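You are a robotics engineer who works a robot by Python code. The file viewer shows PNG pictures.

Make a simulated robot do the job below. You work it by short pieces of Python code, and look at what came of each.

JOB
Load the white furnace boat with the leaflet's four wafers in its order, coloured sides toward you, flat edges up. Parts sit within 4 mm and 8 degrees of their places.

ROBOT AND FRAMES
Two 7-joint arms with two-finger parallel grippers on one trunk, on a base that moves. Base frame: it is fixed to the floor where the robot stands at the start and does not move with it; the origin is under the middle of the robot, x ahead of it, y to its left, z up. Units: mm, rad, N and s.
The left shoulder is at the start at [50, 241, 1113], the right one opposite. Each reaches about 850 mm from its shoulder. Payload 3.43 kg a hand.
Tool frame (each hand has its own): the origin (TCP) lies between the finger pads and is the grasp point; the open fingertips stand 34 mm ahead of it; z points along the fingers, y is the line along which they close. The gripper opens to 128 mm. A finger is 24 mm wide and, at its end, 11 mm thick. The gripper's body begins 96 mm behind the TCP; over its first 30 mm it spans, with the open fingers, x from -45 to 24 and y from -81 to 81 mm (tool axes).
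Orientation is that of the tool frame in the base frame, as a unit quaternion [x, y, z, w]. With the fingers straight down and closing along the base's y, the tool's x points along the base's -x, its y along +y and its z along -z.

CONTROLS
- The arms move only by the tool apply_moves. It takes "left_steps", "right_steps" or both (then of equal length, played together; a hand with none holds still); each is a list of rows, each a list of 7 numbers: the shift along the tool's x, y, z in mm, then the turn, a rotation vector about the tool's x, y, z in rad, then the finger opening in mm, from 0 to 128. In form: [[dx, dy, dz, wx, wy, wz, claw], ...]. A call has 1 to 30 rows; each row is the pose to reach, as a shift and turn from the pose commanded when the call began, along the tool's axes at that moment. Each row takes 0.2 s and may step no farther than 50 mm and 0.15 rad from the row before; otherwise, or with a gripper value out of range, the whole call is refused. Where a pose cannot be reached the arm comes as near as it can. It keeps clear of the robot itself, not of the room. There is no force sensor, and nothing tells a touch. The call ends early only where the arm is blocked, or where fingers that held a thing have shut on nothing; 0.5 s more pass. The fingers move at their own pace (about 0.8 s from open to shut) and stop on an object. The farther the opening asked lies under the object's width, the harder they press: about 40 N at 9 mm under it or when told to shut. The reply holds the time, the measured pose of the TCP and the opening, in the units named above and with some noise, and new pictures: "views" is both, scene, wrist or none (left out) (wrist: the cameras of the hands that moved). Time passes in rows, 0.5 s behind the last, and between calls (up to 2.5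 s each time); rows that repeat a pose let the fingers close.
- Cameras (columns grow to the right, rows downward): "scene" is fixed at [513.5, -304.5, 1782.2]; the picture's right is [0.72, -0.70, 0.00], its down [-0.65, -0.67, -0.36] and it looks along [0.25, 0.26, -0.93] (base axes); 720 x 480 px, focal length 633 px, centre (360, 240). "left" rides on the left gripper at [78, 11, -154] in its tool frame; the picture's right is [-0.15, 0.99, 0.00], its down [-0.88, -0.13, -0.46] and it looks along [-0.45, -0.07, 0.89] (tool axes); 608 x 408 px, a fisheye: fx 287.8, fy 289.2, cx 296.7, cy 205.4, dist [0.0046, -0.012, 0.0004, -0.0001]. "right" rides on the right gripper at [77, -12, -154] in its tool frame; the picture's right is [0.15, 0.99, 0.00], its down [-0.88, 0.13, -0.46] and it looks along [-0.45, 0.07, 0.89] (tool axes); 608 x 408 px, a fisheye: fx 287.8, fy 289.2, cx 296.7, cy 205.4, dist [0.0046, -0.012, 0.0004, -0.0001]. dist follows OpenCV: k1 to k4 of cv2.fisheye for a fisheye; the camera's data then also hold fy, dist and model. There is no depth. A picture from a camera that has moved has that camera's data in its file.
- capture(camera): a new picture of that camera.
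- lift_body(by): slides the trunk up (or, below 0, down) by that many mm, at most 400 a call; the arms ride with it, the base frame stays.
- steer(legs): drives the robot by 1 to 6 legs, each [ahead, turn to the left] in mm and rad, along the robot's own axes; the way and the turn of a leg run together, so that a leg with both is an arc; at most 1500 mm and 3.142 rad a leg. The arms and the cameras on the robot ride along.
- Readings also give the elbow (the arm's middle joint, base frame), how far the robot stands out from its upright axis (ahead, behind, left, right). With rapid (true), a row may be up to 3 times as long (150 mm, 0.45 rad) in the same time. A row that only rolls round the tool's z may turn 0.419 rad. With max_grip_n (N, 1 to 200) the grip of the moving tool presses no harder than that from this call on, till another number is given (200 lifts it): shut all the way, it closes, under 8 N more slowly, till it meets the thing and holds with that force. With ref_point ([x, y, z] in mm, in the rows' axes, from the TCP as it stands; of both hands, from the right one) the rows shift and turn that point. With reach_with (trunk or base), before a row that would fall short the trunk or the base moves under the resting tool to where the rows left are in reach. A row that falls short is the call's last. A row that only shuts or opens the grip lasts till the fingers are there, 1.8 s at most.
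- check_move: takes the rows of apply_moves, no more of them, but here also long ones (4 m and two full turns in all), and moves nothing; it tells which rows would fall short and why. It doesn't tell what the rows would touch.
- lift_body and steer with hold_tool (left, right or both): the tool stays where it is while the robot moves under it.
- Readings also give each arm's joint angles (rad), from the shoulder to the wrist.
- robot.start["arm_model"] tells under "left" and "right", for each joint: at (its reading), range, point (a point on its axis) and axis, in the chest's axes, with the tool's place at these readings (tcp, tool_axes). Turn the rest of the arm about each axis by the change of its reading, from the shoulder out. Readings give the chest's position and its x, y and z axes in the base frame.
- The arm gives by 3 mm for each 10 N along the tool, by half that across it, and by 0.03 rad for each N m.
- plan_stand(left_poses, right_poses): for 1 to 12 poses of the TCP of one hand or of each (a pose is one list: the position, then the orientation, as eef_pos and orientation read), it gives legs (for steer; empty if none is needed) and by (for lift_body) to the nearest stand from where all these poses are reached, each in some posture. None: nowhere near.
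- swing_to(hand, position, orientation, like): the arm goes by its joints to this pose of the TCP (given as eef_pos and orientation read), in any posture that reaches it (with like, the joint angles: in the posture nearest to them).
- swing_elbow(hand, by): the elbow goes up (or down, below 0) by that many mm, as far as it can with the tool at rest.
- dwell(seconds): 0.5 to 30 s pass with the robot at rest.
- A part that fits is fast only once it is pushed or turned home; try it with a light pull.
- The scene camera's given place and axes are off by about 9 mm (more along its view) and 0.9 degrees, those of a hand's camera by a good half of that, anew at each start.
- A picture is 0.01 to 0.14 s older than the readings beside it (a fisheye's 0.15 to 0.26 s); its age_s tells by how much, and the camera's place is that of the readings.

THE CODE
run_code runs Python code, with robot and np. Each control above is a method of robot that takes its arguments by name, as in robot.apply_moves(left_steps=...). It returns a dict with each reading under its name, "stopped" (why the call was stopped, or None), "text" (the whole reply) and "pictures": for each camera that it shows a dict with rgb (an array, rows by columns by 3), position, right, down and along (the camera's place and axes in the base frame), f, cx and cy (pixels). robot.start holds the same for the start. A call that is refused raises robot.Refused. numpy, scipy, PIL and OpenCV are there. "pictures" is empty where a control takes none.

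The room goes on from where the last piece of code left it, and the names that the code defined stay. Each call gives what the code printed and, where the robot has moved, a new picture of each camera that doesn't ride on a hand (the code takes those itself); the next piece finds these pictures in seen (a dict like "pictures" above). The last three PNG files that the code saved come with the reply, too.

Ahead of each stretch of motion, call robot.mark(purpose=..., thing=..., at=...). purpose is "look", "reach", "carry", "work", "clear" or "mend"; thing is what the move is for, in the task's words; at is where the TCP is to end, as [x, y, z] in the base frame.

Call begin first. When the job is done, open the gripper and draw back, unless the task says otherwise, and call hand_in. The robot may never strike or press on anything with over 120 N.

Request:
begin()

```text
The code runs in /workdir/runs/start0.
time: 0.0
left_eef_pos: [352.5, 121.3, 1119.6]
left_orientation: [0.0, 1.0, -0.001, 0.0]
left_width: 128.0
left_joint angles: [2.199, 0.59, -1.511, 1.82, 2.194, -1.813, 1.325]
left_elbow: [266.6, 396.4, 1273.5]
right_eef_pos: [415.5, -145.3, 1086.8]
right_orientation: [0.001, 1.0, 0.0, 0.001]
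right_width: 128.0
right_joint angles: [1.866, 0.585, -1.272, 1.707, -1.239, 1.977, -1.913]
right_elbow: [308.6, -394.7, 1197.1]
trunk travel left (down, up): [-284.0, 117.0]
robot x, y, heading: [0.9, -1.6, 0.002]
stands out: [460.0, 280.0, 455.0, 464.0]
chest position: [-0.2, 0.1, 1112.1]
chest axes: [[1.0, 0.0, 0.0], [0.0, 1.0, 0.0], [0.0, 0.0, 1.0]]
at 0 s; pictures: scene
```

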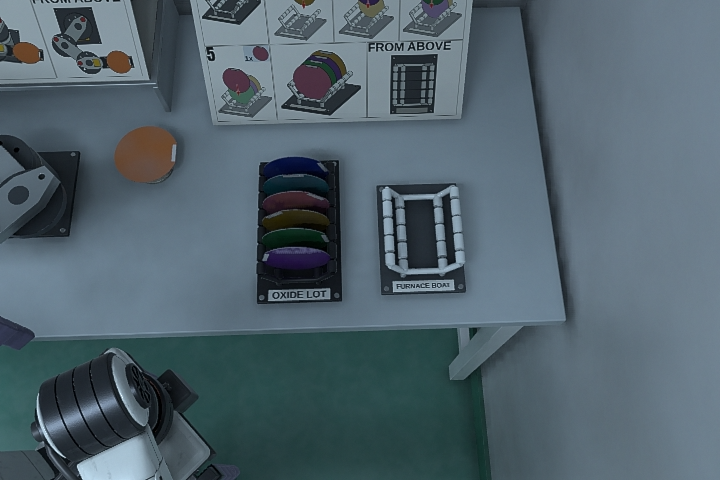

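```python
from PIL import Image
import cv2
print(robot.start.keys())
print(robot.start['text'])
print(robot.start['arm_model'])
pics={}
for c in ['scene','left','right']:
    r=robot.capture(camera=c)
    p=r['pictures'][c]; pics[c]=p
    print(c,{k:v for k,v in p.items() if k!='rgb'})
    Image.fromarray(p['rgb']).resize((p['rgb'].shape[1]*2,p['rgb'].shape[0]*2),Image.LANCZOS).save(f'{c}.png')
```

```text
dict_keys(['stopped', 'text', 'time', 'left_eef_pos', 'left_orientation', 'left_width', 'left_joint angles', 'left_elbow', 'right_eef_pos', 'right_orientation', 'right_width', 'right_joint angles', 'right_elbow', 'trunk travel left (down, up)', 'robot x, y, heading', 'stands out', 'chest position', 'chest axes', 'pictures', 'arm_model'])
time: 0.0
left_eef_pos: [352.5, 121.3, 1119.6]
left_orientation: [0.0, 1.0, -0.001, 0.0]
left_width: 128.0
left_joint angles: [2.199, 0.59, -1.511, 1.82, 2.194, -1.813, 1.325]
left_elbow: [266.6, 396.4, 1273.5]
right_eef_pos: [415.5, -145.3, 1086.8]
right_orientation: [0.001, 1.0, 0.0, 0.001]
right_width: 128.0
right_joint angles: [1.866, 0.585, -1.272, 1.707, -1.239, 1.977, -1.913]
right_elbow: [308.6, -394.7, 1197.1]
trunk travel left (down, up): [-284.0, 117.0]
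robot x, y, heading: [0.9, -1.6, 0.002]
stands out: [460.0, 280.0, 455.0, 464.0]
chest position: [-0.2, 0.1, 1112.1]
chest axes: [[1.0, 0.0, 0.0], [0.0, 1.0, 0.0], [0.0, 0.0, 1.0]]
{'left': {'at': [2.19859, 0.5901, -1.51163, 1.8209, 2.19353, -1.81392, 1.3254], 'range': [[-1.15192, 2.96706], [-0.40143, 2.56563], [-2.56563, 2.56563], [0.03491, 2.51327], [-2.86234, 2.86234], [-2.00713, 2.00713], [-3.00197, 3.00197]], 'point': [[50.0, 176.8, 0.0], [50.0, 241.2, 0.0], [112.5, 292.9, 45.4], [266.8, 397.0, 158.8], [304.4, 313.3, 193.3], [352.5, 121.3, 242.6], [352.4, 121.2, 187.6]], 'axis': [[0.0, -1.0, 0.0], [-0.5874, 0.0, 0.8093], [-0.6725, -0.5564, -0.4881], [0.613, -0.0491, -0.7886], [-0.2354, 0.9414, -0.2416], [-0.9702, -0.2424, 0.0007], [0.0004, 0.001, 1.0]], 'slides': [False, False, False, False, False, False, False], 'tcp': [352.4, 121.1, 6.6], 'tool_axes': [[-1.0, 0.0005, 0.0004], [0.0005, 1.0, -0.001], [-0.0004, -0.001, -1.0]]}, 'right': {'at': [1.86541, 0.58521, -1.27287, 1.70623, -1.23988, 1.97763, -1.91288], 'range': [[-1.15192, 2.96706], [-0.40143, 2.56563], [-2.56563, 2.56563], [0.03491, 2.51327], [-2.86234, 2.86234], [-2.00713, 2.00713], [-3.00197, 3.00197]], 'point': [[50.0, -176.7, 0.0], [50.0, -241.1, 0.0], [124.2, -292.5, 22.5], [305.7, -396.5, 83.7], [352.2, -322.3, 127.9], [415.2, -146.0, 209.0], [415.2, -145.9, 154.0]], 'axis': [[0.0, -1.0, 0.0], [0.2904, 0.0, -0.9569], [0.7976, -0.5524, 0.2421], [-0.4328, -0.2447, 0.8677], [0.3086, 0.8641, 0.3976], [-0.9417, 0.3364, -0.0003], [0.001, 0.0018, -1.0]], 'slides': [False, False, False, False, False, False, False], 'tcp': [415.4, -145.6, -27.0], 'tool_axes': [[-1.0, 0.0011, -0.001], [0.0011, 1.0, 0.0018], [0.001, 0.0018, -1.0]]}}
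scene {'position': array([ 513.5, -304.5, 1782.2]), 'right': array([ 0.7179, -0.6962,  0.    ]), 'down': array([-0.6499, -0.6702, -0.3583]), 'along': array([ 0.2495,  0.2572, -0.9336]), 'f': 633.1, 'cx': 360.0, 'cy': 240.0, 'age_s': 0.104}
left {'position': array([ 275.3,  132.3, 1273.4]), 'right': array([ 1.472e-01,  9.892e-01, -6.000e-04]), 'down': array([ 0.8808, -0.1308,  0.4552]), 'along': array([ 0.4501, -0.0676, -0.8904]), 'f': 287.8, 'cx': 296.7, 'cy': 205.4, 'fy': 289.2, 'dist': array([ 0.0046, -0.012 ,  0.0004, -0.0001]), 'model': 'fisheye', 'age_s': 0.234}
right {'position': array([ 338.6, -158. , 1240.5]), 'right': array([-0.1445,  0.9895,  0.0019]), 'down': array([0.8801, 0.1277, 0.4572]), 'along': array([ 0.4522,  0.0677, -0.8894]), 'f': 287.8, 'cx': 296.7, 'cy': 205.4, 'fy': 289.2, 'dist': array([ 0.0046, -0.012 ,  0.0004, -0.0001]), 'model': 'fisheye', 'age_s': 0.192}
at 0 s; pictures: scene.png, left.png, right.png
```

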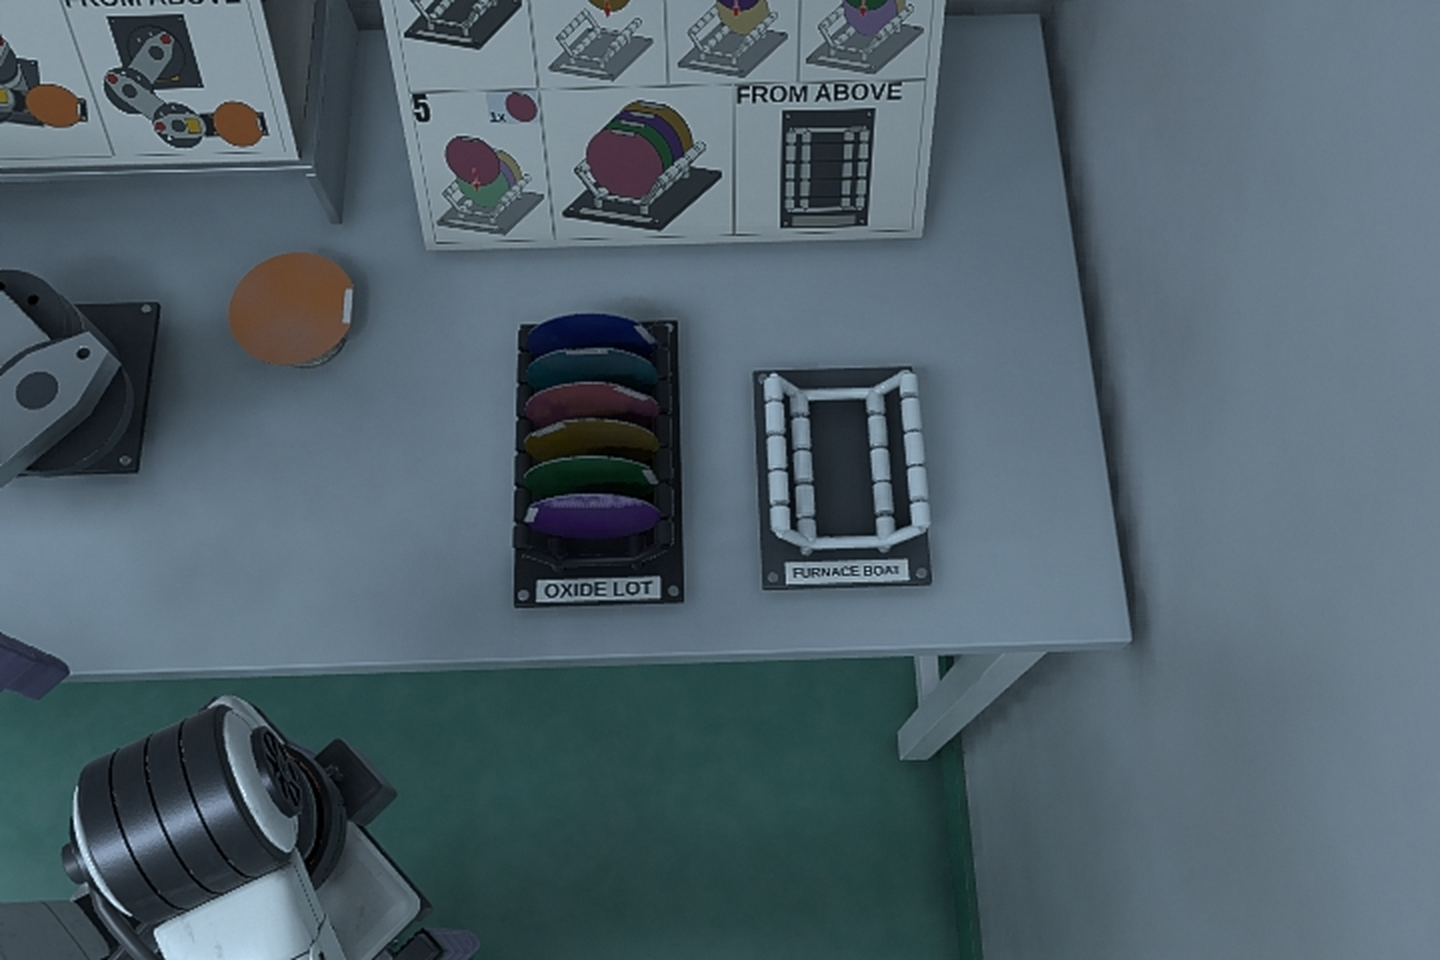

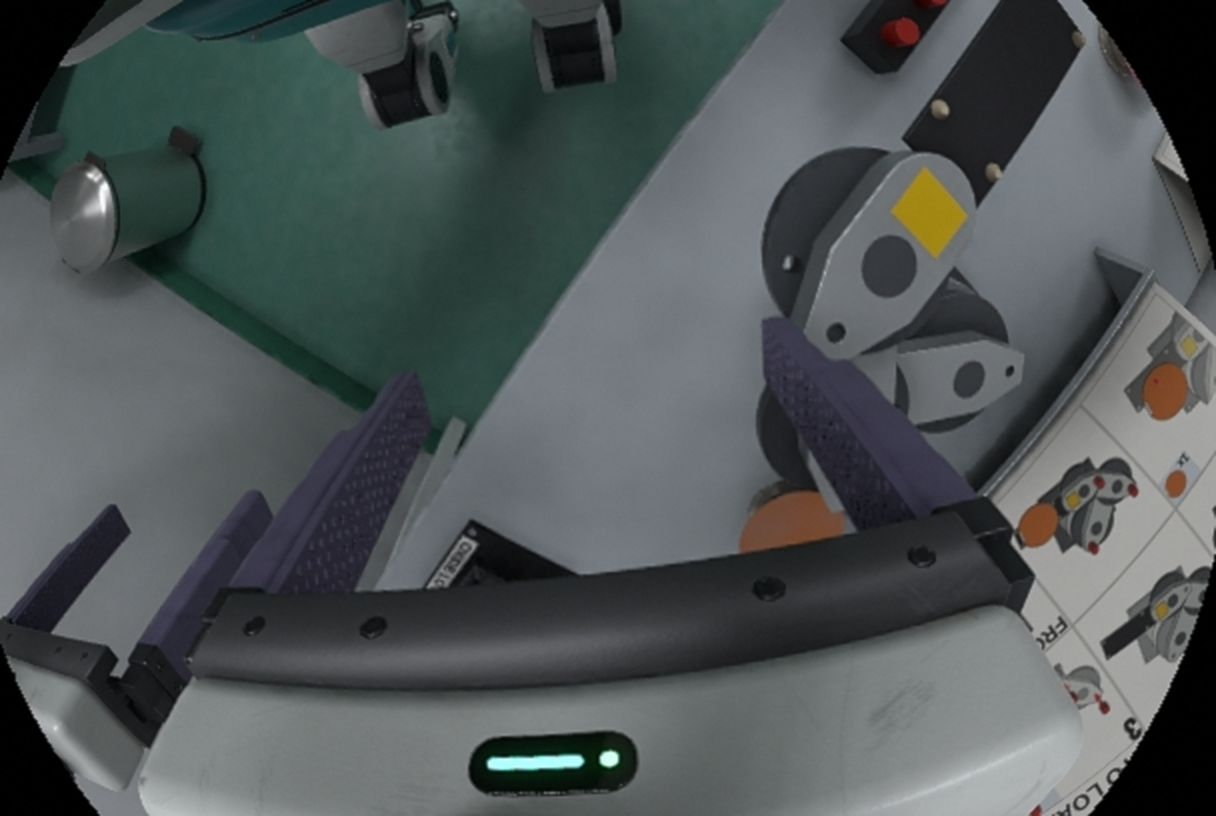

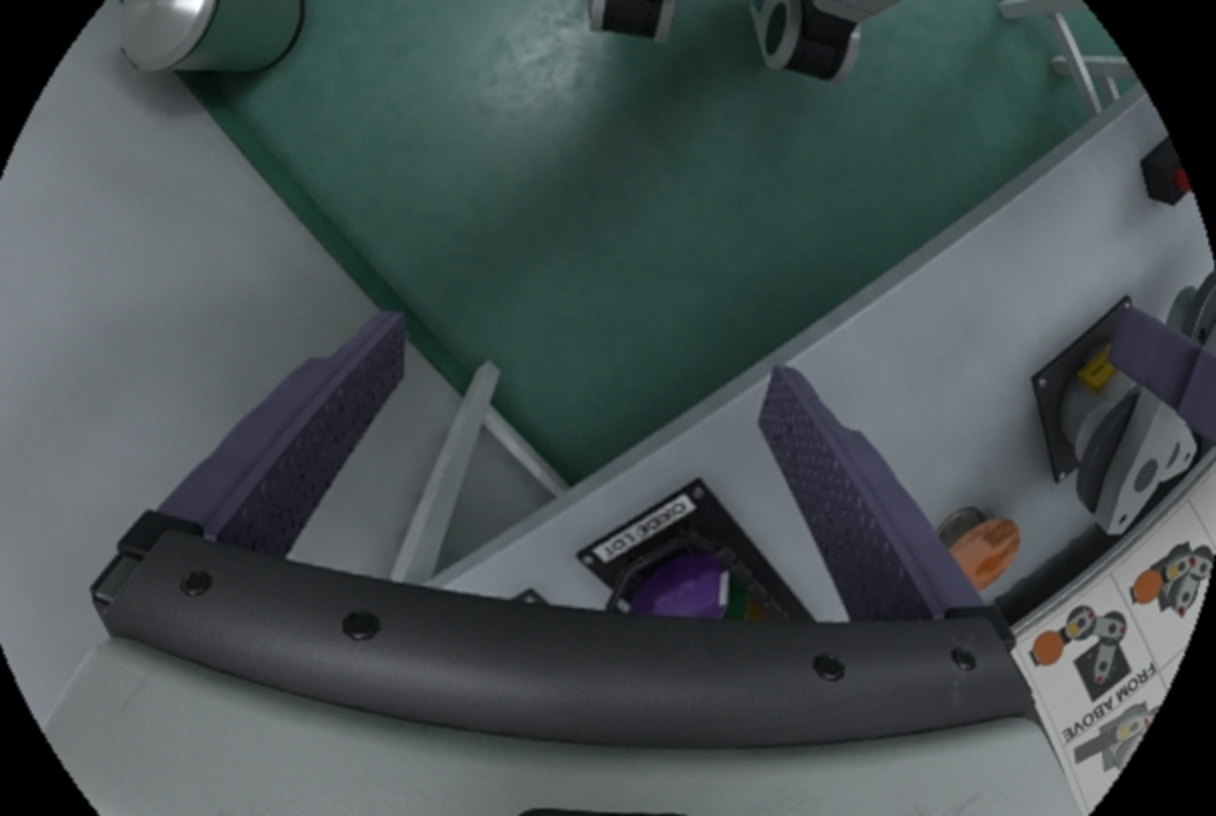

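```python
def avg(c,n=8):
    ims=[];
    for i in range(n):
        p=robot.capture(camera=c)['pictures'][c]; ims.append(p['rgb'].astype(float))
    p=dict(p); p['rgbf']=np.mean(ims,0); p['rgb']=p['rgbf'].round().astype(np.uint8); return p
S=avg('scene',12)
def crop(p,box,k,name,gamma=1.0):
    a=p['rgb'] if isinstance(p,dict) else p
    if isinstance(p,dict) and 'rgbf' in p: a=p['rgbf']
    x0,y0,x1,y1=box
    a=a[y0:y1,x0:x1].astype(np.float32)
    a=cv2.resize(a,None,fx=k,fy=k,interpolation=cv2.INTER_CUBIC)
    a=255*(np.clip(a,0,255)/255)**gamma
    Image.fromarray(a.astype(np.uint8)).save(name)
crop(S,(185,0,485,135),5,'a.png',0.7)
crop(S,(245,145,355,315),7,'b.png',0.55)
crop(S,(365,170,480,305),8,'c.png',0.8)
```

```text
at 0 s; pictures: a.png, b.png, c.png
```

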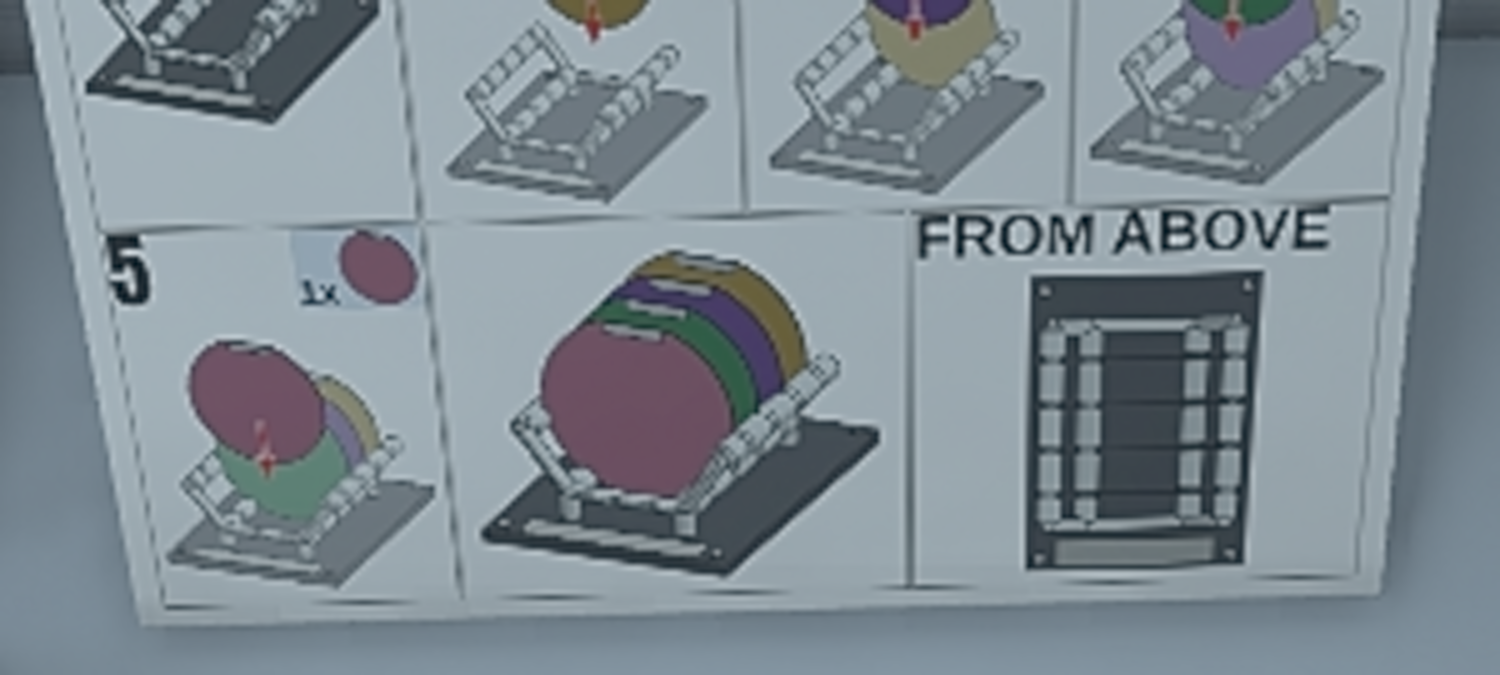

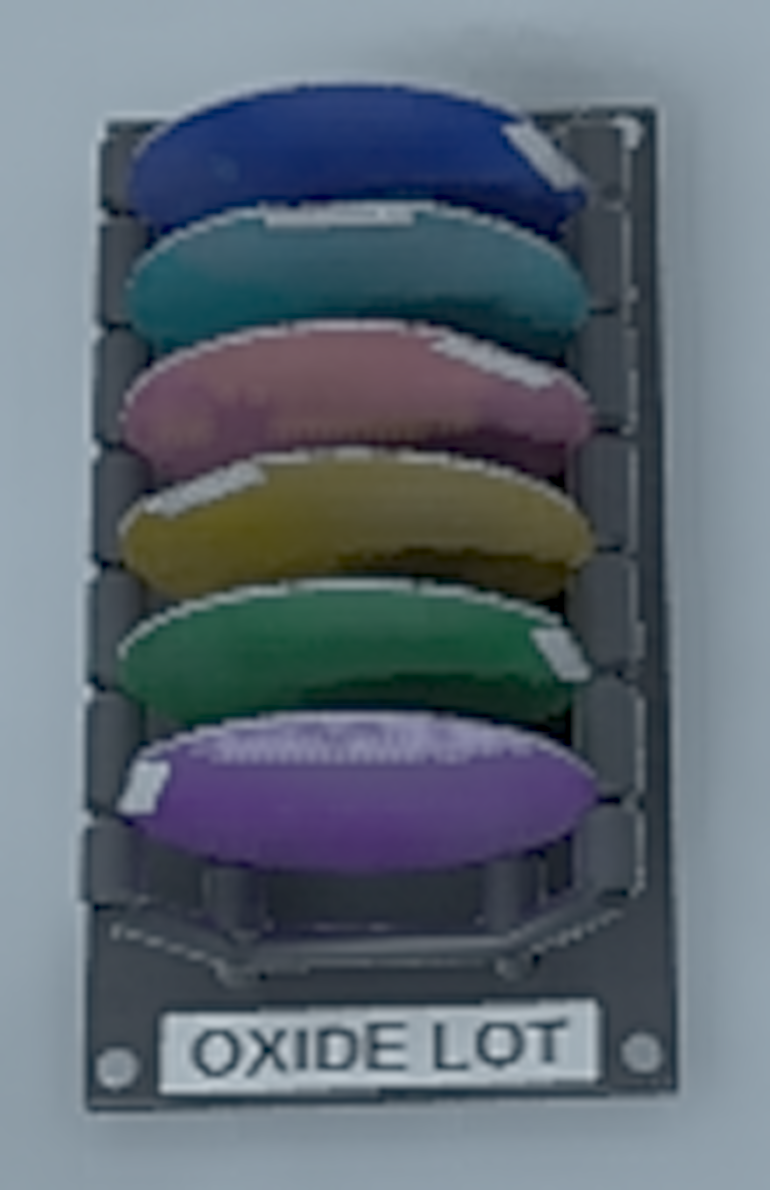

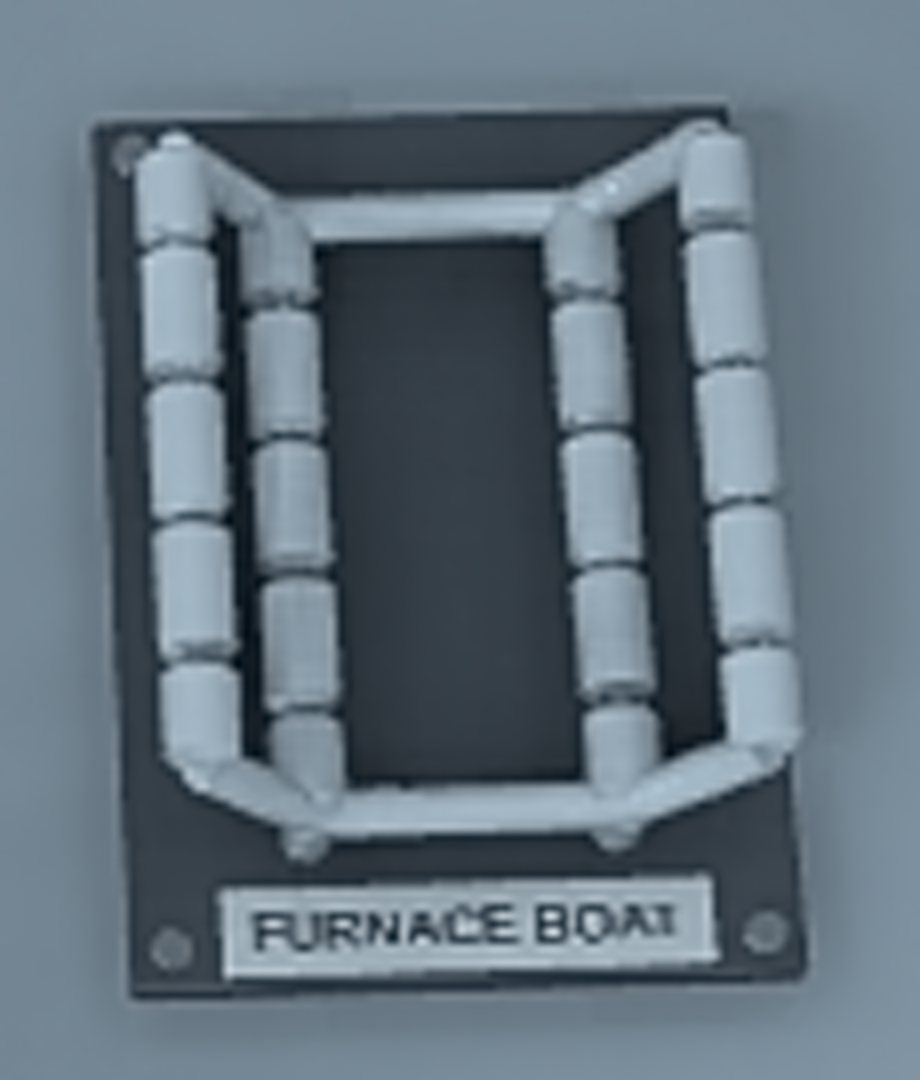

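```python
from scipy.spatial.transform import Rotation as Rot
from scipy.optimize import least_squares
L0=avg('left',8); R0=avg('right',8)
def Rm(p): return np.array([p['right'],p['down'],p['along']],float).T
def ray(p,px):
    x=(px[0]-p['cx'])/p['f']; y=(px[1]-p['cy'])/p.get('fy',p['f'])
    if p.get('model')=='fisheye':
        td=np.hypot(x,y); k=p['dist']; t=td
        for i in range(20): t=td/(1+k[0]*t**2+k[1]*t**4+k[2]*t**6+k[3]*t**8)
        d=np.array([np.sin(t)*x/max(td,1e-9),np.sin(t)*y/max(td,1e-9),np.cos(t)])
    else: d=np.array([x,y,1.])
    d=Rm(p)@d; return d/np.linalg.norm(d)
def proj(p,P):
    P=np.atleast_2d(P); c=(P-p['position'])@Rm(p)
    if p.get('model')=='fisheye':
        r=np.hypot(c[:,0],c[:,1]); t=np.arctan2(r,c[:,2]); k=p['dist']
        td=t*(1+k[0]*t**2+k[1]*t**4+k[2]*t**6+k[3]*t**8); s=td/np.maximum(r,1e-9)
        return np.c_[p['cx']+p['f']*c[:,0]*s,p['cy']+p['fy']*c[:,1]*s]
    return np.c_[p['cx']+p['f']*c[:,0]/c[:,2],p['cy']+p['f']*c[:,1]/c[:,2]]
def tri(obs):
    A=np.zeros((3,3));b=np.zeros(3)
    for p,px in obs:
        d=ray(p,px);M=np.eye(3)-np.outer(d,d);A+=M;b+=M@p['position']
    X=np.linalg.solve(A,b)
    return X,[np.round(proj(p,X)[0]-px,1) for p,px in obs]
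def onz(p,px,z):
    d=ray(p,px); return p['position']+d*(z-p['position'][2])/d[2]
np.set_printoptions(precision=2,suppress=True,linewidth=160)
print(tri([(S,(256.9,303.1)),(R0,(349,239)),(L0,(234.5,259.5))]))
print(tri([(S,(341.4,300.6)),(R0,(288,277))]))
print(tri([(S,(69,236)),(R0,(516,189))]))
print(tri([(S,(79.5,151)),(R0,(528,240.5))]))
crop(R0,(250,220,420,320),7,'a.png',0.6)
crop(L0,(190,240,310,310),7,'b.png',0.6)
crop(L0,(470,120,608,408),4,'c.png',0.8)
```

```text
(array([577.59, -27.56, 863.09]), [array([4.8, 5.3]), array([6.3, 0.5]), array([0.2, 1. ])])
(array([ 667.74, -114.22,  870.22]), [array([3.9, 6.2]), array([5.8, 2.5])])
(array([441.28, 271.83, 852.22]), [array([3.7, 0.1]), array([ 2.3, -1.1])])
(array([542.51, 380.84, 856.22]), [array([4.8, 0.6]), array([ 2.9, -1.1])])
at 0 s; pictures: a.png, b.png, c.png
```

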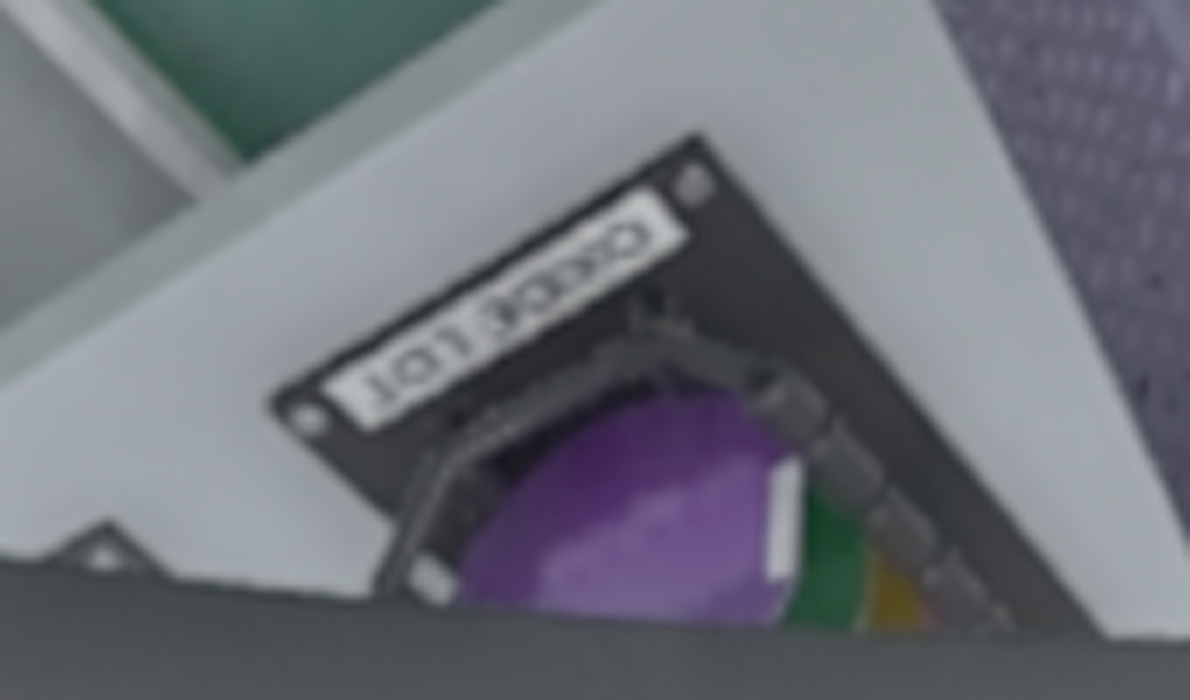

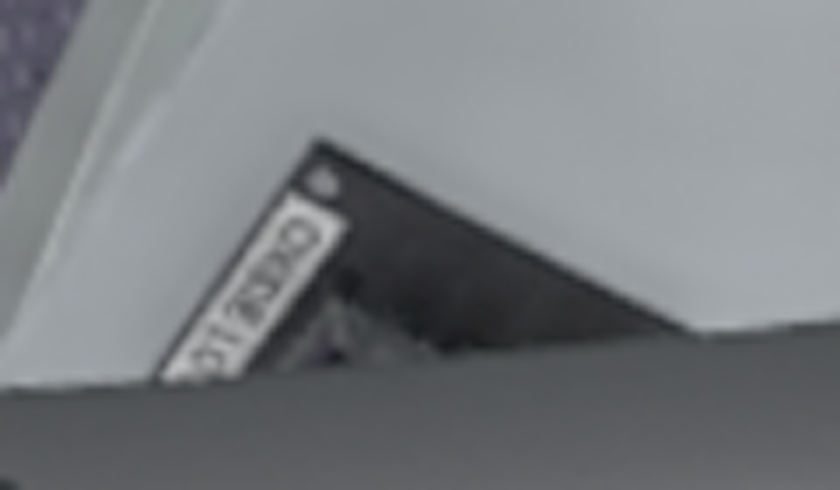

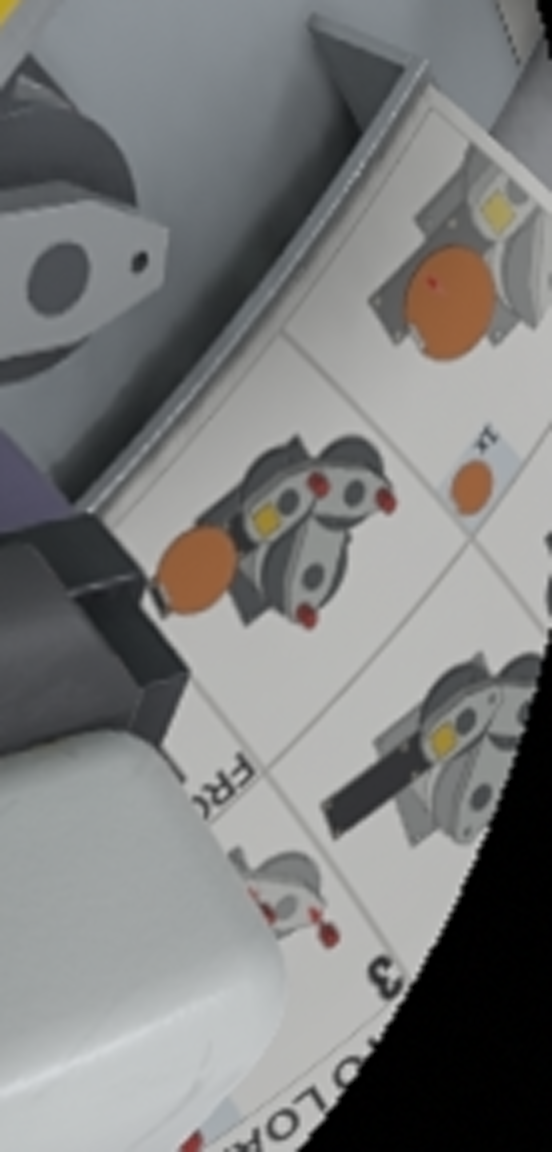

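```python
zt=860
for n,px in dict(tabL=(35,338),tabR=(565,320),tabBR=(520,7),lotFL=(257,303),lotFR=(341.4,300.6),lotBL=(259.5,161.5),lotBR=(338.3,159.7),bFL=(381,294),bFR=(465.5,292),bBL=(376,185),bBR=(456,182.5)).items():
    print(n,onz(S,px,zt))
a=onz(S,(35,338),zt);b=onz(S,(565,320),zt);print(np.degrees(np.arctan2(*(b-a)[1::-1])))
for px in [(482,375),(491,478),(450,379),(466,379)]: print('floor',onz(S,px,0))
for px in [(90,38),(283,240),(298,18),(333,20),(385,30),(422,40),(140,33),(150,10)]: print('floorR',onz(R0,px,0))
for px in [(190,63),(220,57),(272,45),(306,41),(100,100)]: print('floorL',onz(L0,px,50))
AM=robot.start['arm_model']
def fk(h,q,full=False):
    m=AM[h];R=np.eye(3);t=np.zeros(3);pts=[]
    for i in range(7):
        p=np.array(m['point'][i]);a=np.array(m['axis'][i]);a=a/np.linalg.norm(a)
        pts.append(R@p+t)
        Ri=Rot.from_rotvec(a*(q[i]-m['at'][i])).as_matrix()
        t=R@(p-Ri@p)+t;R=R@Ri
    P=R@np.array(m['tcp'])+t;Rt=R@np.array(m['tool_axes']).T
    return (P,Rt,np.array(pts)) if full else (P,Rt)
print(fk('right',robot.start['right_joint angles'],True))
```

```text
tabL [308.72 171.81 860.  ]
tabR [ 890.19 -354.36  860.  ]
tabBR [1284.3    72.68  860.  ]
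lotFL [578.23 -15.47 860.  ]
lotFR [ 671.85 -101.08  860.  ]
lotBL [737.65 163.06 860.  ]
lotBR [832.6  75.6 860. ]
bFL [ 721.9  -135.26  860.  ]
bFR [ 815.86 -222.01  860.  ]
bBL [844.69  -0.16 860.  ]
bBR [940.68 -87.01 860.  ]
-42.141854125181155
floor [ 953.33 -339.56    0.  ]
floor [ 769.96 -536.06    0.  ]
floor [ 881.23 -284.98    0.  ]
floor [ 913.17 -315.96    0.  ]
floorR [  208.52 -1195.58     0.  ]
floorR [1178.48 -104.93    0.  ]
floorR [ 122.76 -181.87    0.  ]
floorR [106.72 -39.22   0.  ]
floorR [ 98.8  184.78   0.  ]
floorR [ 94.16 359.64   0.  ]
floorR [ 212.12 -886.29    0.  ]
floorR [ 104.09 -846.81    0.  ]
floorL [ 156.9  -310.14   50.  ]
floorL [ 164.85 -174.49   50.  ]
floorL [159.45  47.38  50.  ]
floorL [164.2  186.04  50.  ]
floorL [ 182.09 -827.95   50.  ]
(array([ 415.11, -145.19,  -26.61]), array([[-1., -0.,  0.],
       [-0.,  1.,  0.],
       [-0.,  0., -1.]]), array([[  50.  , -176.7 ,    0.  ],
       [  50.  , -241.1 ,    0.  ],
       [ 124.2 , -292.48,   22.55],
       [ 305.67, -396.45,   83.88],
       [ 352.04, -322.21,  128.16],
       [ 414.75, -145.87,  209.39],
       [ 414.78, -145.7 ,  154.39]]))
at 0 s; pictures: none, as the robot has not moved
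```

```python
ang=np.radians(-42.3)
U=np.array([np.cos(ang),np.sin(ang),0]);V=np.array([-np.sin(ang),np.cos(ang),0]);Z=np.array([0,0,1.])
T=np.array([U,V,Z]).T
def toolR(tilt,s=1,Tm=None):
    Tm=T if Tm is None else Tm
    t=np.radians(tilt); z=-np.array([np.sin(t),0,np.cos(t)]); y=np.array([0,s,0.]); x=np.cross(y,z)
    return Tm@np.array([x,y,z]).T
def ik(h,P,R,q0):
    rg=np.array(AM[h]['range']);mid=rg.mean(1);hw=(rg[:,1]-rg[:,0])/2
    def f(q):
        p,r=fk(h,q); return np.r_[(p-P),300*Rot.from_matrix(r@R.T).as_rotvec(),1.0*((q-mid)/hw)**3]
    s=least_squares(f,np.clip(q0,rg[:,0]+1e-3,rg[:,1]-1e-3),bounds=(rg[:,0],rg[:,1]),max_nfev=40)
    return s.x,np.linalg.norm(s.fun[:6]),np.min(hw-abs(s.x-mid))
def poses():
    out=[]
    for (u,v,t) in [(502,500,-42),(502,445,-45),(502,470,40),(502,527,38),(689,520,0),(689,493,33),(689,466,-25),(689,440,0)]:
        for dz in (0,100):
            c=np.array([u,v,925+dz])+58*np.array([np.sin(np.radians(t)),0,np.cos(np.radians(t))])
            out.append((T@c,toolR(t)))
    return out
import time
for (u0,v0,hd,zc) in [(300,40,90,1200),(300,40,90,1113),(300,80,90,1200),(300,80,70,1200),(330,100,60,1200),(380,80,90,1200)]:
    t0=time.time()
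    Rb=Rot.from_euler('z',ang+np.radians(hd)).as_matrix();pb=T@np.array([u0,v0,zc])
    res=[ik('right',Rb.T@(P-pb),Rb.T@R,np.array([1.6,.585,-1.27,1.5,-1.24,1.6,-.4])) for P,R in poses()]
    print(u0,v0,hd,zc,'err',np.array([r[1] for r in res]).round(0),'\n   marg',np.array([r[2] for r in res]),round(time.time()-t0))
```

```text
300 40 90 1200 err [0. 0. 0. 0. 0. 0. 0. 0. 0. 0. 0. 0. 0. 0. 0. 0.] 
   marg [0.26 0.2  0.25 0.21 0.72 0.52 0.73 0.5  0.44 0.28 0.48 0.29 0.3  0.19 0.39 0.2 ] 1
300 40 90 1113 err [0. 0. 0. 0. 0. 0. 0. 0. 0. 0. 0. 0. 0. 0. 0. 0.] 
   marg [0.21 0.11 0.22 0.12 0.54 0.49 0.52 0.43 0.3  0.16 0.3  0.14 0.2  0.09 0.22 0.06] 1
300 80 90 1200 err [0. 0. 0. 0. 0. 0. 0. 0. 0. 0. 0. 0. 0. 0. 0. 0.] 
   marg [0.27 0.23 0.29 0.24 0.56 0.56 0.77 0.51 0.42 0.25 0.5  0.29 0.26 0.14 0.37 0.14] 1
300 80 70 1200 err [0. 0. 0. 0. 0. 0. 0. 0. 0. 0. 0. 0. 0. 0. 0. 0.] 
   marg [0.11 0.12 0.11 0.13 0.75 0.6  0.69 0.56 0.52 0.39 0.44 0.24 0.43 0.35 0.51 0.39] 1
330 100 60 1200 err [22. 21. 17. 12.  0.  0.  0.  0.  0.  0.  0.  0.  0.  0.  0.  0.] 
   marg [0.   0.   0.   0.   0.76 0.63 0.7  0.59 0.54 0.42 0.4  0.32 0.46 0.4  0.56 0.45] 1
380 80 90 1200 err [0. 0. 0. 0. 0. 0. 0. 0. 0. 0. 0. 0. 0. 0. 0. 0.] 
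   marg [0.21 0.15 0.21 0.16 0.46 0.46 0.69 0.69 0.46 0.32 0.63 0.43 0.32 0.24 0.33 0.25] 1
at 0 s; pictures: none, as the robot has not moved
```

```python
ps=poses()
print(robot.plan_stand(right_poses=[list(map(float,np.r_[P,Rot.from_matrix(R).as_quat()])) for P,R in ps[::2]+ps[9::2]])['text'])
for (u0,v0,hd,zc) in [(200,40,75,1200),(230,40,80,1200),(260,30,80,1200),(260,30,80,1150),(260,0,80,1200),(300,0,85,1200),(300,20,80,1200),(200,60,60,1200),(160,60,60,1200)]:
    Rb=Rot.from_euler('z',ang+np.radians(hd)).as_matrix();pb=T@np.array([u0,v0,zc])
    res=[ik('right',Rb.T@(P-pb),Rb.T@R,np.array([1.6,.585,-1.27,1.5,-1.24,1.6,-.4])) for P,R in poses()]
    print(u0,v0,hd,zc,'err',np.array([r[1] for r in res]).round(0),'\n   marg',np.array([r[2] for r in res]))
    if u0==300 and hd==85: print(np.array([r[0] for r in res]))
```

```text
legs: [[0.0, -0.244], [309.2, 0.0], [0.0, 1.292]]
by: 0.0
200 40 75 1200 err [0. 0. 0. 0. 0. 0. 0. 0. 0. 0. 5. 8. 0. 0. 0. 0.] 
   marg [0.28 0.24 0.29 0.25 0.58 0.39 0.52 0.37 0.47 0.33 0.1  0.   0.41 0.31 0.46 0.32]
230 40 80 1200 err [0. 0. 0. 0. 0. 0. 0. 0. 0. 0. 0. 0. 0. 0. 0. 0.] 
   marg [0.28 0.23 0.28 0.24 0.65 0.43 0.61 0.42 0.47 0.33 0.33 0.16 0.37 0.27 0.44 0.28]
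260 30 80 1200 err [0. 0. 0. 0. 0. 0. 0. 0. 0. 0. 0. 0. 0. 0. 0. 0.] 
   marg [0.24 0.2  0.25 0.21 0.69 0.47 0.63 0.48 0.48 0.34 0.38 0.21 0.38 0.29 0.46 0.31]
260 30 80 1150 err [0. 0. 0. 0. 0. 0. 0. 0. 0. 0. 0. 0. 0. 0. 0. 0.] 
   marg [0.22 0.16 0.24 0.18 0.61 0.49 0.56 0.42 0.41 0.27 0.32 0.14 0.34 0.24 0.38 0.24]
260 0 80 1200 err [0. 0. 0. 0. 0. 0. 0. 0. 0. 0. 0. 0. 0. 0. 0. 0.] 
   marg [0.22 0.17 0.23 0.19 0.67 0.49 0.6  0.44 0.48 0.33 0.32 0.15 0.4  0.3  0.47 0.33]
300 0 85 1200 err [0. 0. 0. 0. 0. 0. 0. 0. 0. 0. 0. 0. 0. 0. 0. 0.] 
   marg [0.21 0.15 0.21 0.17 0.74 0.57 0.68 0.51 0.48 0.34 0.44 0.3  0.37 0.27 0.45 0.31]
[[ 1.78 -0.07 -2.11  1.16 -1.51  1.8  -0.53]
 [ 2.02 -0.08 -2.13  1.17 -1.33  1.86 -0.64]
 [ 1.85 -0.07 -2.16  1.41 -1.42  1.79 -0.34]
 [ 2.11 -0.07 -2.16  1.43 -1.23  1.84 -0.46]
 [ 1.33  0.98 -1.39  1.53 -1.05  1.27 -1.22]
 [ 1.5   0.97 -1.31  1.53 -1.    1.44 -1.08]
 [ 1.42  0.79 -1.46  1.25 -1.04  1.33 -1.3 ]
 [ 1.57  0.78 -1.39  1.24 -1.02  1.5  -1.18]
 [ 1.72  0.82 -1.75  1.29 -1.46  1.53 -1.21]
 [ 1.96  0.77 -1.85  1.2  -1.31  1.67 -1.25]
 [ 1.52  0.98 -1.58  0.99 -0.99  1.56 -1.67]
 [ 1.78  0.96 -1.7   0.96 -0.92  1.71 -1.59]
 [ 1.86  0.73 -2.    1.68 -1.68  1.64 -0.76]
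 [ 2.12  0.7  -2.05  1.63 -1.49  1.73 -0.86]
 [ 1.73  1.07 -1.72  1.68 -1.5   1.55 -1.05]
 [ 2.03  1.02 -1.83  1.61 -1.33  1.7  -1.08]]
300 20 80 1200 err [0. 0. 0. 0. 0. 0. 0. 0. 0. 0. 0. 0. 0. 0. 0. 0.] 
   marg [0.19 0.14 0.2  0.17 0.74 0.6  0.68 0.52 0.49 0.36 0.45 0.28 0.39 0.3  0.48 0.34]
200 60 60 1200 err [ 0.  0.  0.  0.  0.  0.  0.  0.  0.  0. 38. 41.  0.  0.  0.  0.] 
   marg [0.14 0.14 0.18 0.2  0.51 0.4  0.37 0.27 0.44 0.27 0.1  0.06 0.48 0.39 0.5  0.37]
160 60 60 1200 err [ 0.  0.  0.  0.  0.  0.  5.  6.  1. 10. 58. 62.  0.  0.  0.  0.] 
   marg [0.23 0.23 0.28 0.26 0.42 0.31 0.1  0.1  0.11 0.1  0.1  0.08 0.49 0.4  0.49 0.35]
at 0 s; pictures: scene
```

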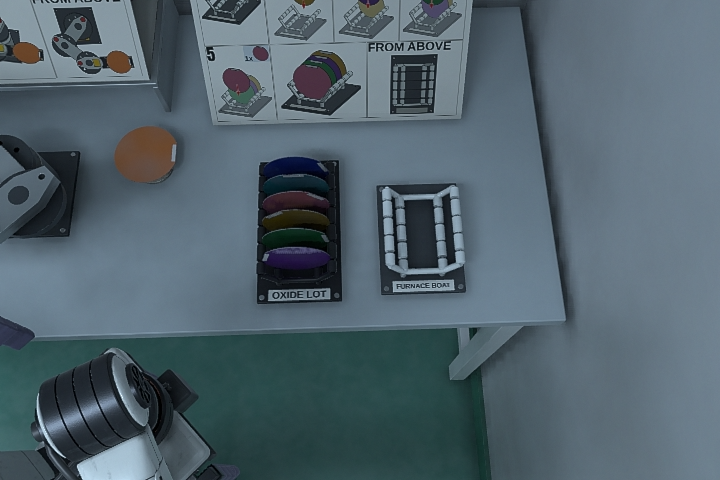

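```python
S=avg('scene',24)
robot.mark(purpose='reach',thing='yellow wafer in the oxide lot',at=list(map(float,T@np.array([470,430,1177]))))
r=robot.lift_body(by=90);print(r['text'])
r=robot.steer(legs=[[0,-0.635],[292,0],[0,1.38]]);print(r['text'])
R1=avg('right',10);L1=avg('left',6)
crop(R1,(0,0,608,408),2,'a.png',0.8);crop(L1,(0,0,608,408),2,'b.png',0.8)
print(robot.capture(camera='right')['text'])
```

```text
time: 1.6
left_eef_pos: [353.2, 121.7, 1207.9]
left_orientation: [0.0, 1.0, -0.001, -0.001]
left_width: 128.0
left_joint angles: [2.199, 0.592, -1.515, 1.822, 2.194, -1.812, 1.325]
left_elbow: [266.5, 396.9, 1363.9]
right_eef_pos: [416.2, -145.7, 1175.6]
right_orientation: [0.001, 1.0, 0.0, 0.0]
right_width: 128.0
right_joint angles: [1.864, 0.585, -1.272, 1.707, -1.241, 1.977, -1.911]
right_elbow: [304.4, -394.5, 1287.1]
trunk travel left (down, up): [-374.0, 27.0]
robot x, y, heading: [0.9, -1.6, 0.002]
stands out: [461.0, 280.0, 456.0, 464.0]
chest position: [1.0, -0.1, 1202.9]
chest axes: [[1.0, 0.0, -0.0003], [0.0, 1.0, 0.0], [0.0003, 0.0, 1.0]]
time: 8.8
left_eef_pos: [411.6, 156.1, 1209.6]
left_orientation: [-0.365, 0.931, 0.001, 0.0]
left_width: 128.0
left_joint angles: [2.199, 0.59, -1.513, 1.822, 2.194, -1.813, 1.326]
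left_elbow: [159.8, 300.3, 1361.6]
right_eef_pos: [639.0, 4.3, 1175.6]
right_orientation: [-0.365, 0.931, 0.001, 0.001]
right_width: 128.0
right_joint angles: [1.864, 0.585, -1.271, 1.705, -1.241, 1.981, -1.913]
right_elbow: [731.5, -254.3, 1284.9]
trunk travel left (down, up): [-374.0, 27.0]
robot x, y, heading: [237.3, -174.1, 0.75]
stands out: [460.0, 280.0, 455.0, 464.0]
chest position: [236.7, -173.2, 1202.6]
chest axes: [[0.732, 0.6813, 0.0], [-0.6813, 0.732, 0.0004], [0.0002, -0.0003, 1.0]]
taken
at 9 s; pictures: scene, a.png, b.png
```

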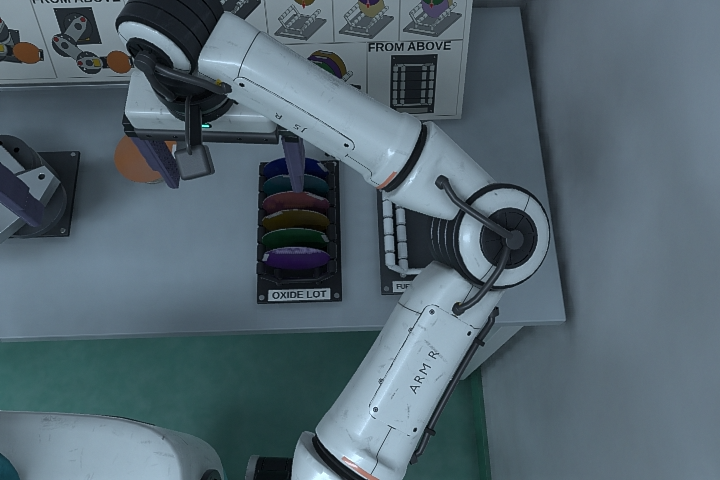

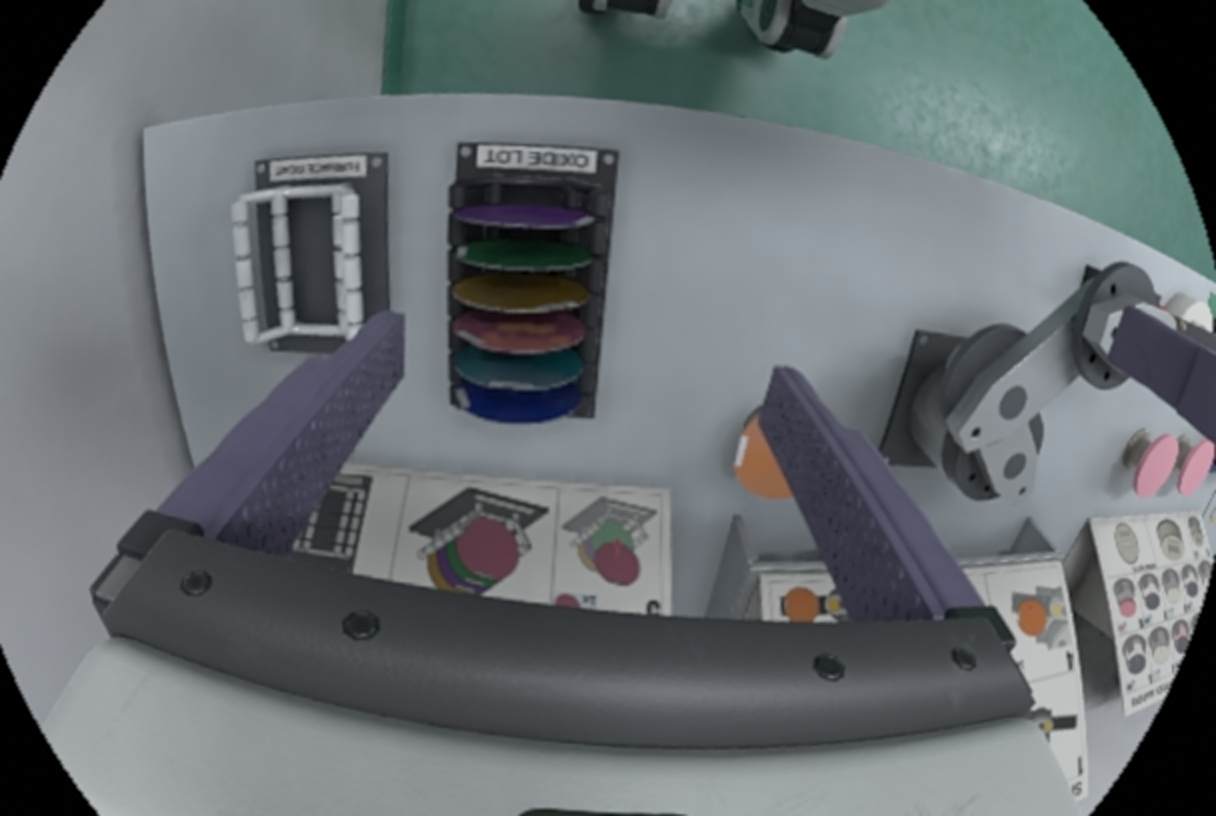

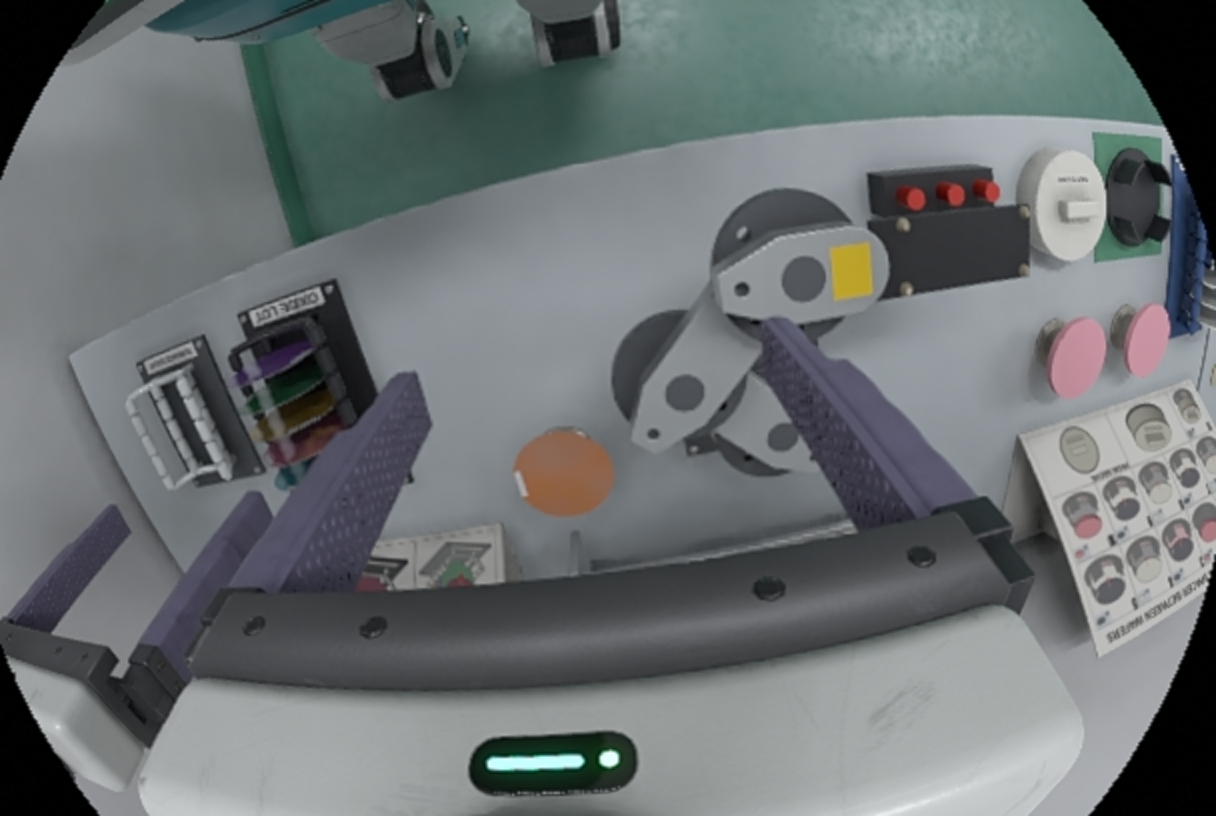

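```python
r=robot.capture(camera='right');print(r.keys())
ps_=[robot.capture(camera='right')['pictures']['right'] for i in range(5)]
np.set_printoptions(precision=4)
for p in ps_: print(p['position'],p['along'],p['right'])
np.set_printoptions(precision=2)
crop(R1,(210,60,320,220),7,'a.png',0.6);crop(R1,(105,65,210,185),9,'b.png',0.8);crop(L1,(55,130,215,260),7,'c.png',0.6)
```

```text
dict_keys(['stopped', 'text', 'taken', 'pictures'])
[ 591.9  -58.7 1329.8] [ 0.2852  0.3579 -0.8891] [-0.7795  0.6264  0.0021]
[ 591.9  -58.7 1329.8] [ 0.2852  0.3579 -0.8891] [-0.7795  0.6264  0.0021]
[ 591.9  -58.7 1329.8] [ 0.2852  0.3579 -0.8891] [-0.7795  0.6264  0.0021]
[ 591.9  -58.7 1329.8] [ 0.2852  0.3579 -0.8891] [-0.7795  0.6264  0.0021]
[ 591.9  -58.7 1329.8] [ 0.2852  0.3579 -0.8891] [-0.7795  0.6264  0.0021]
at 9 s; pictures: a.png, b.png, c.png
```

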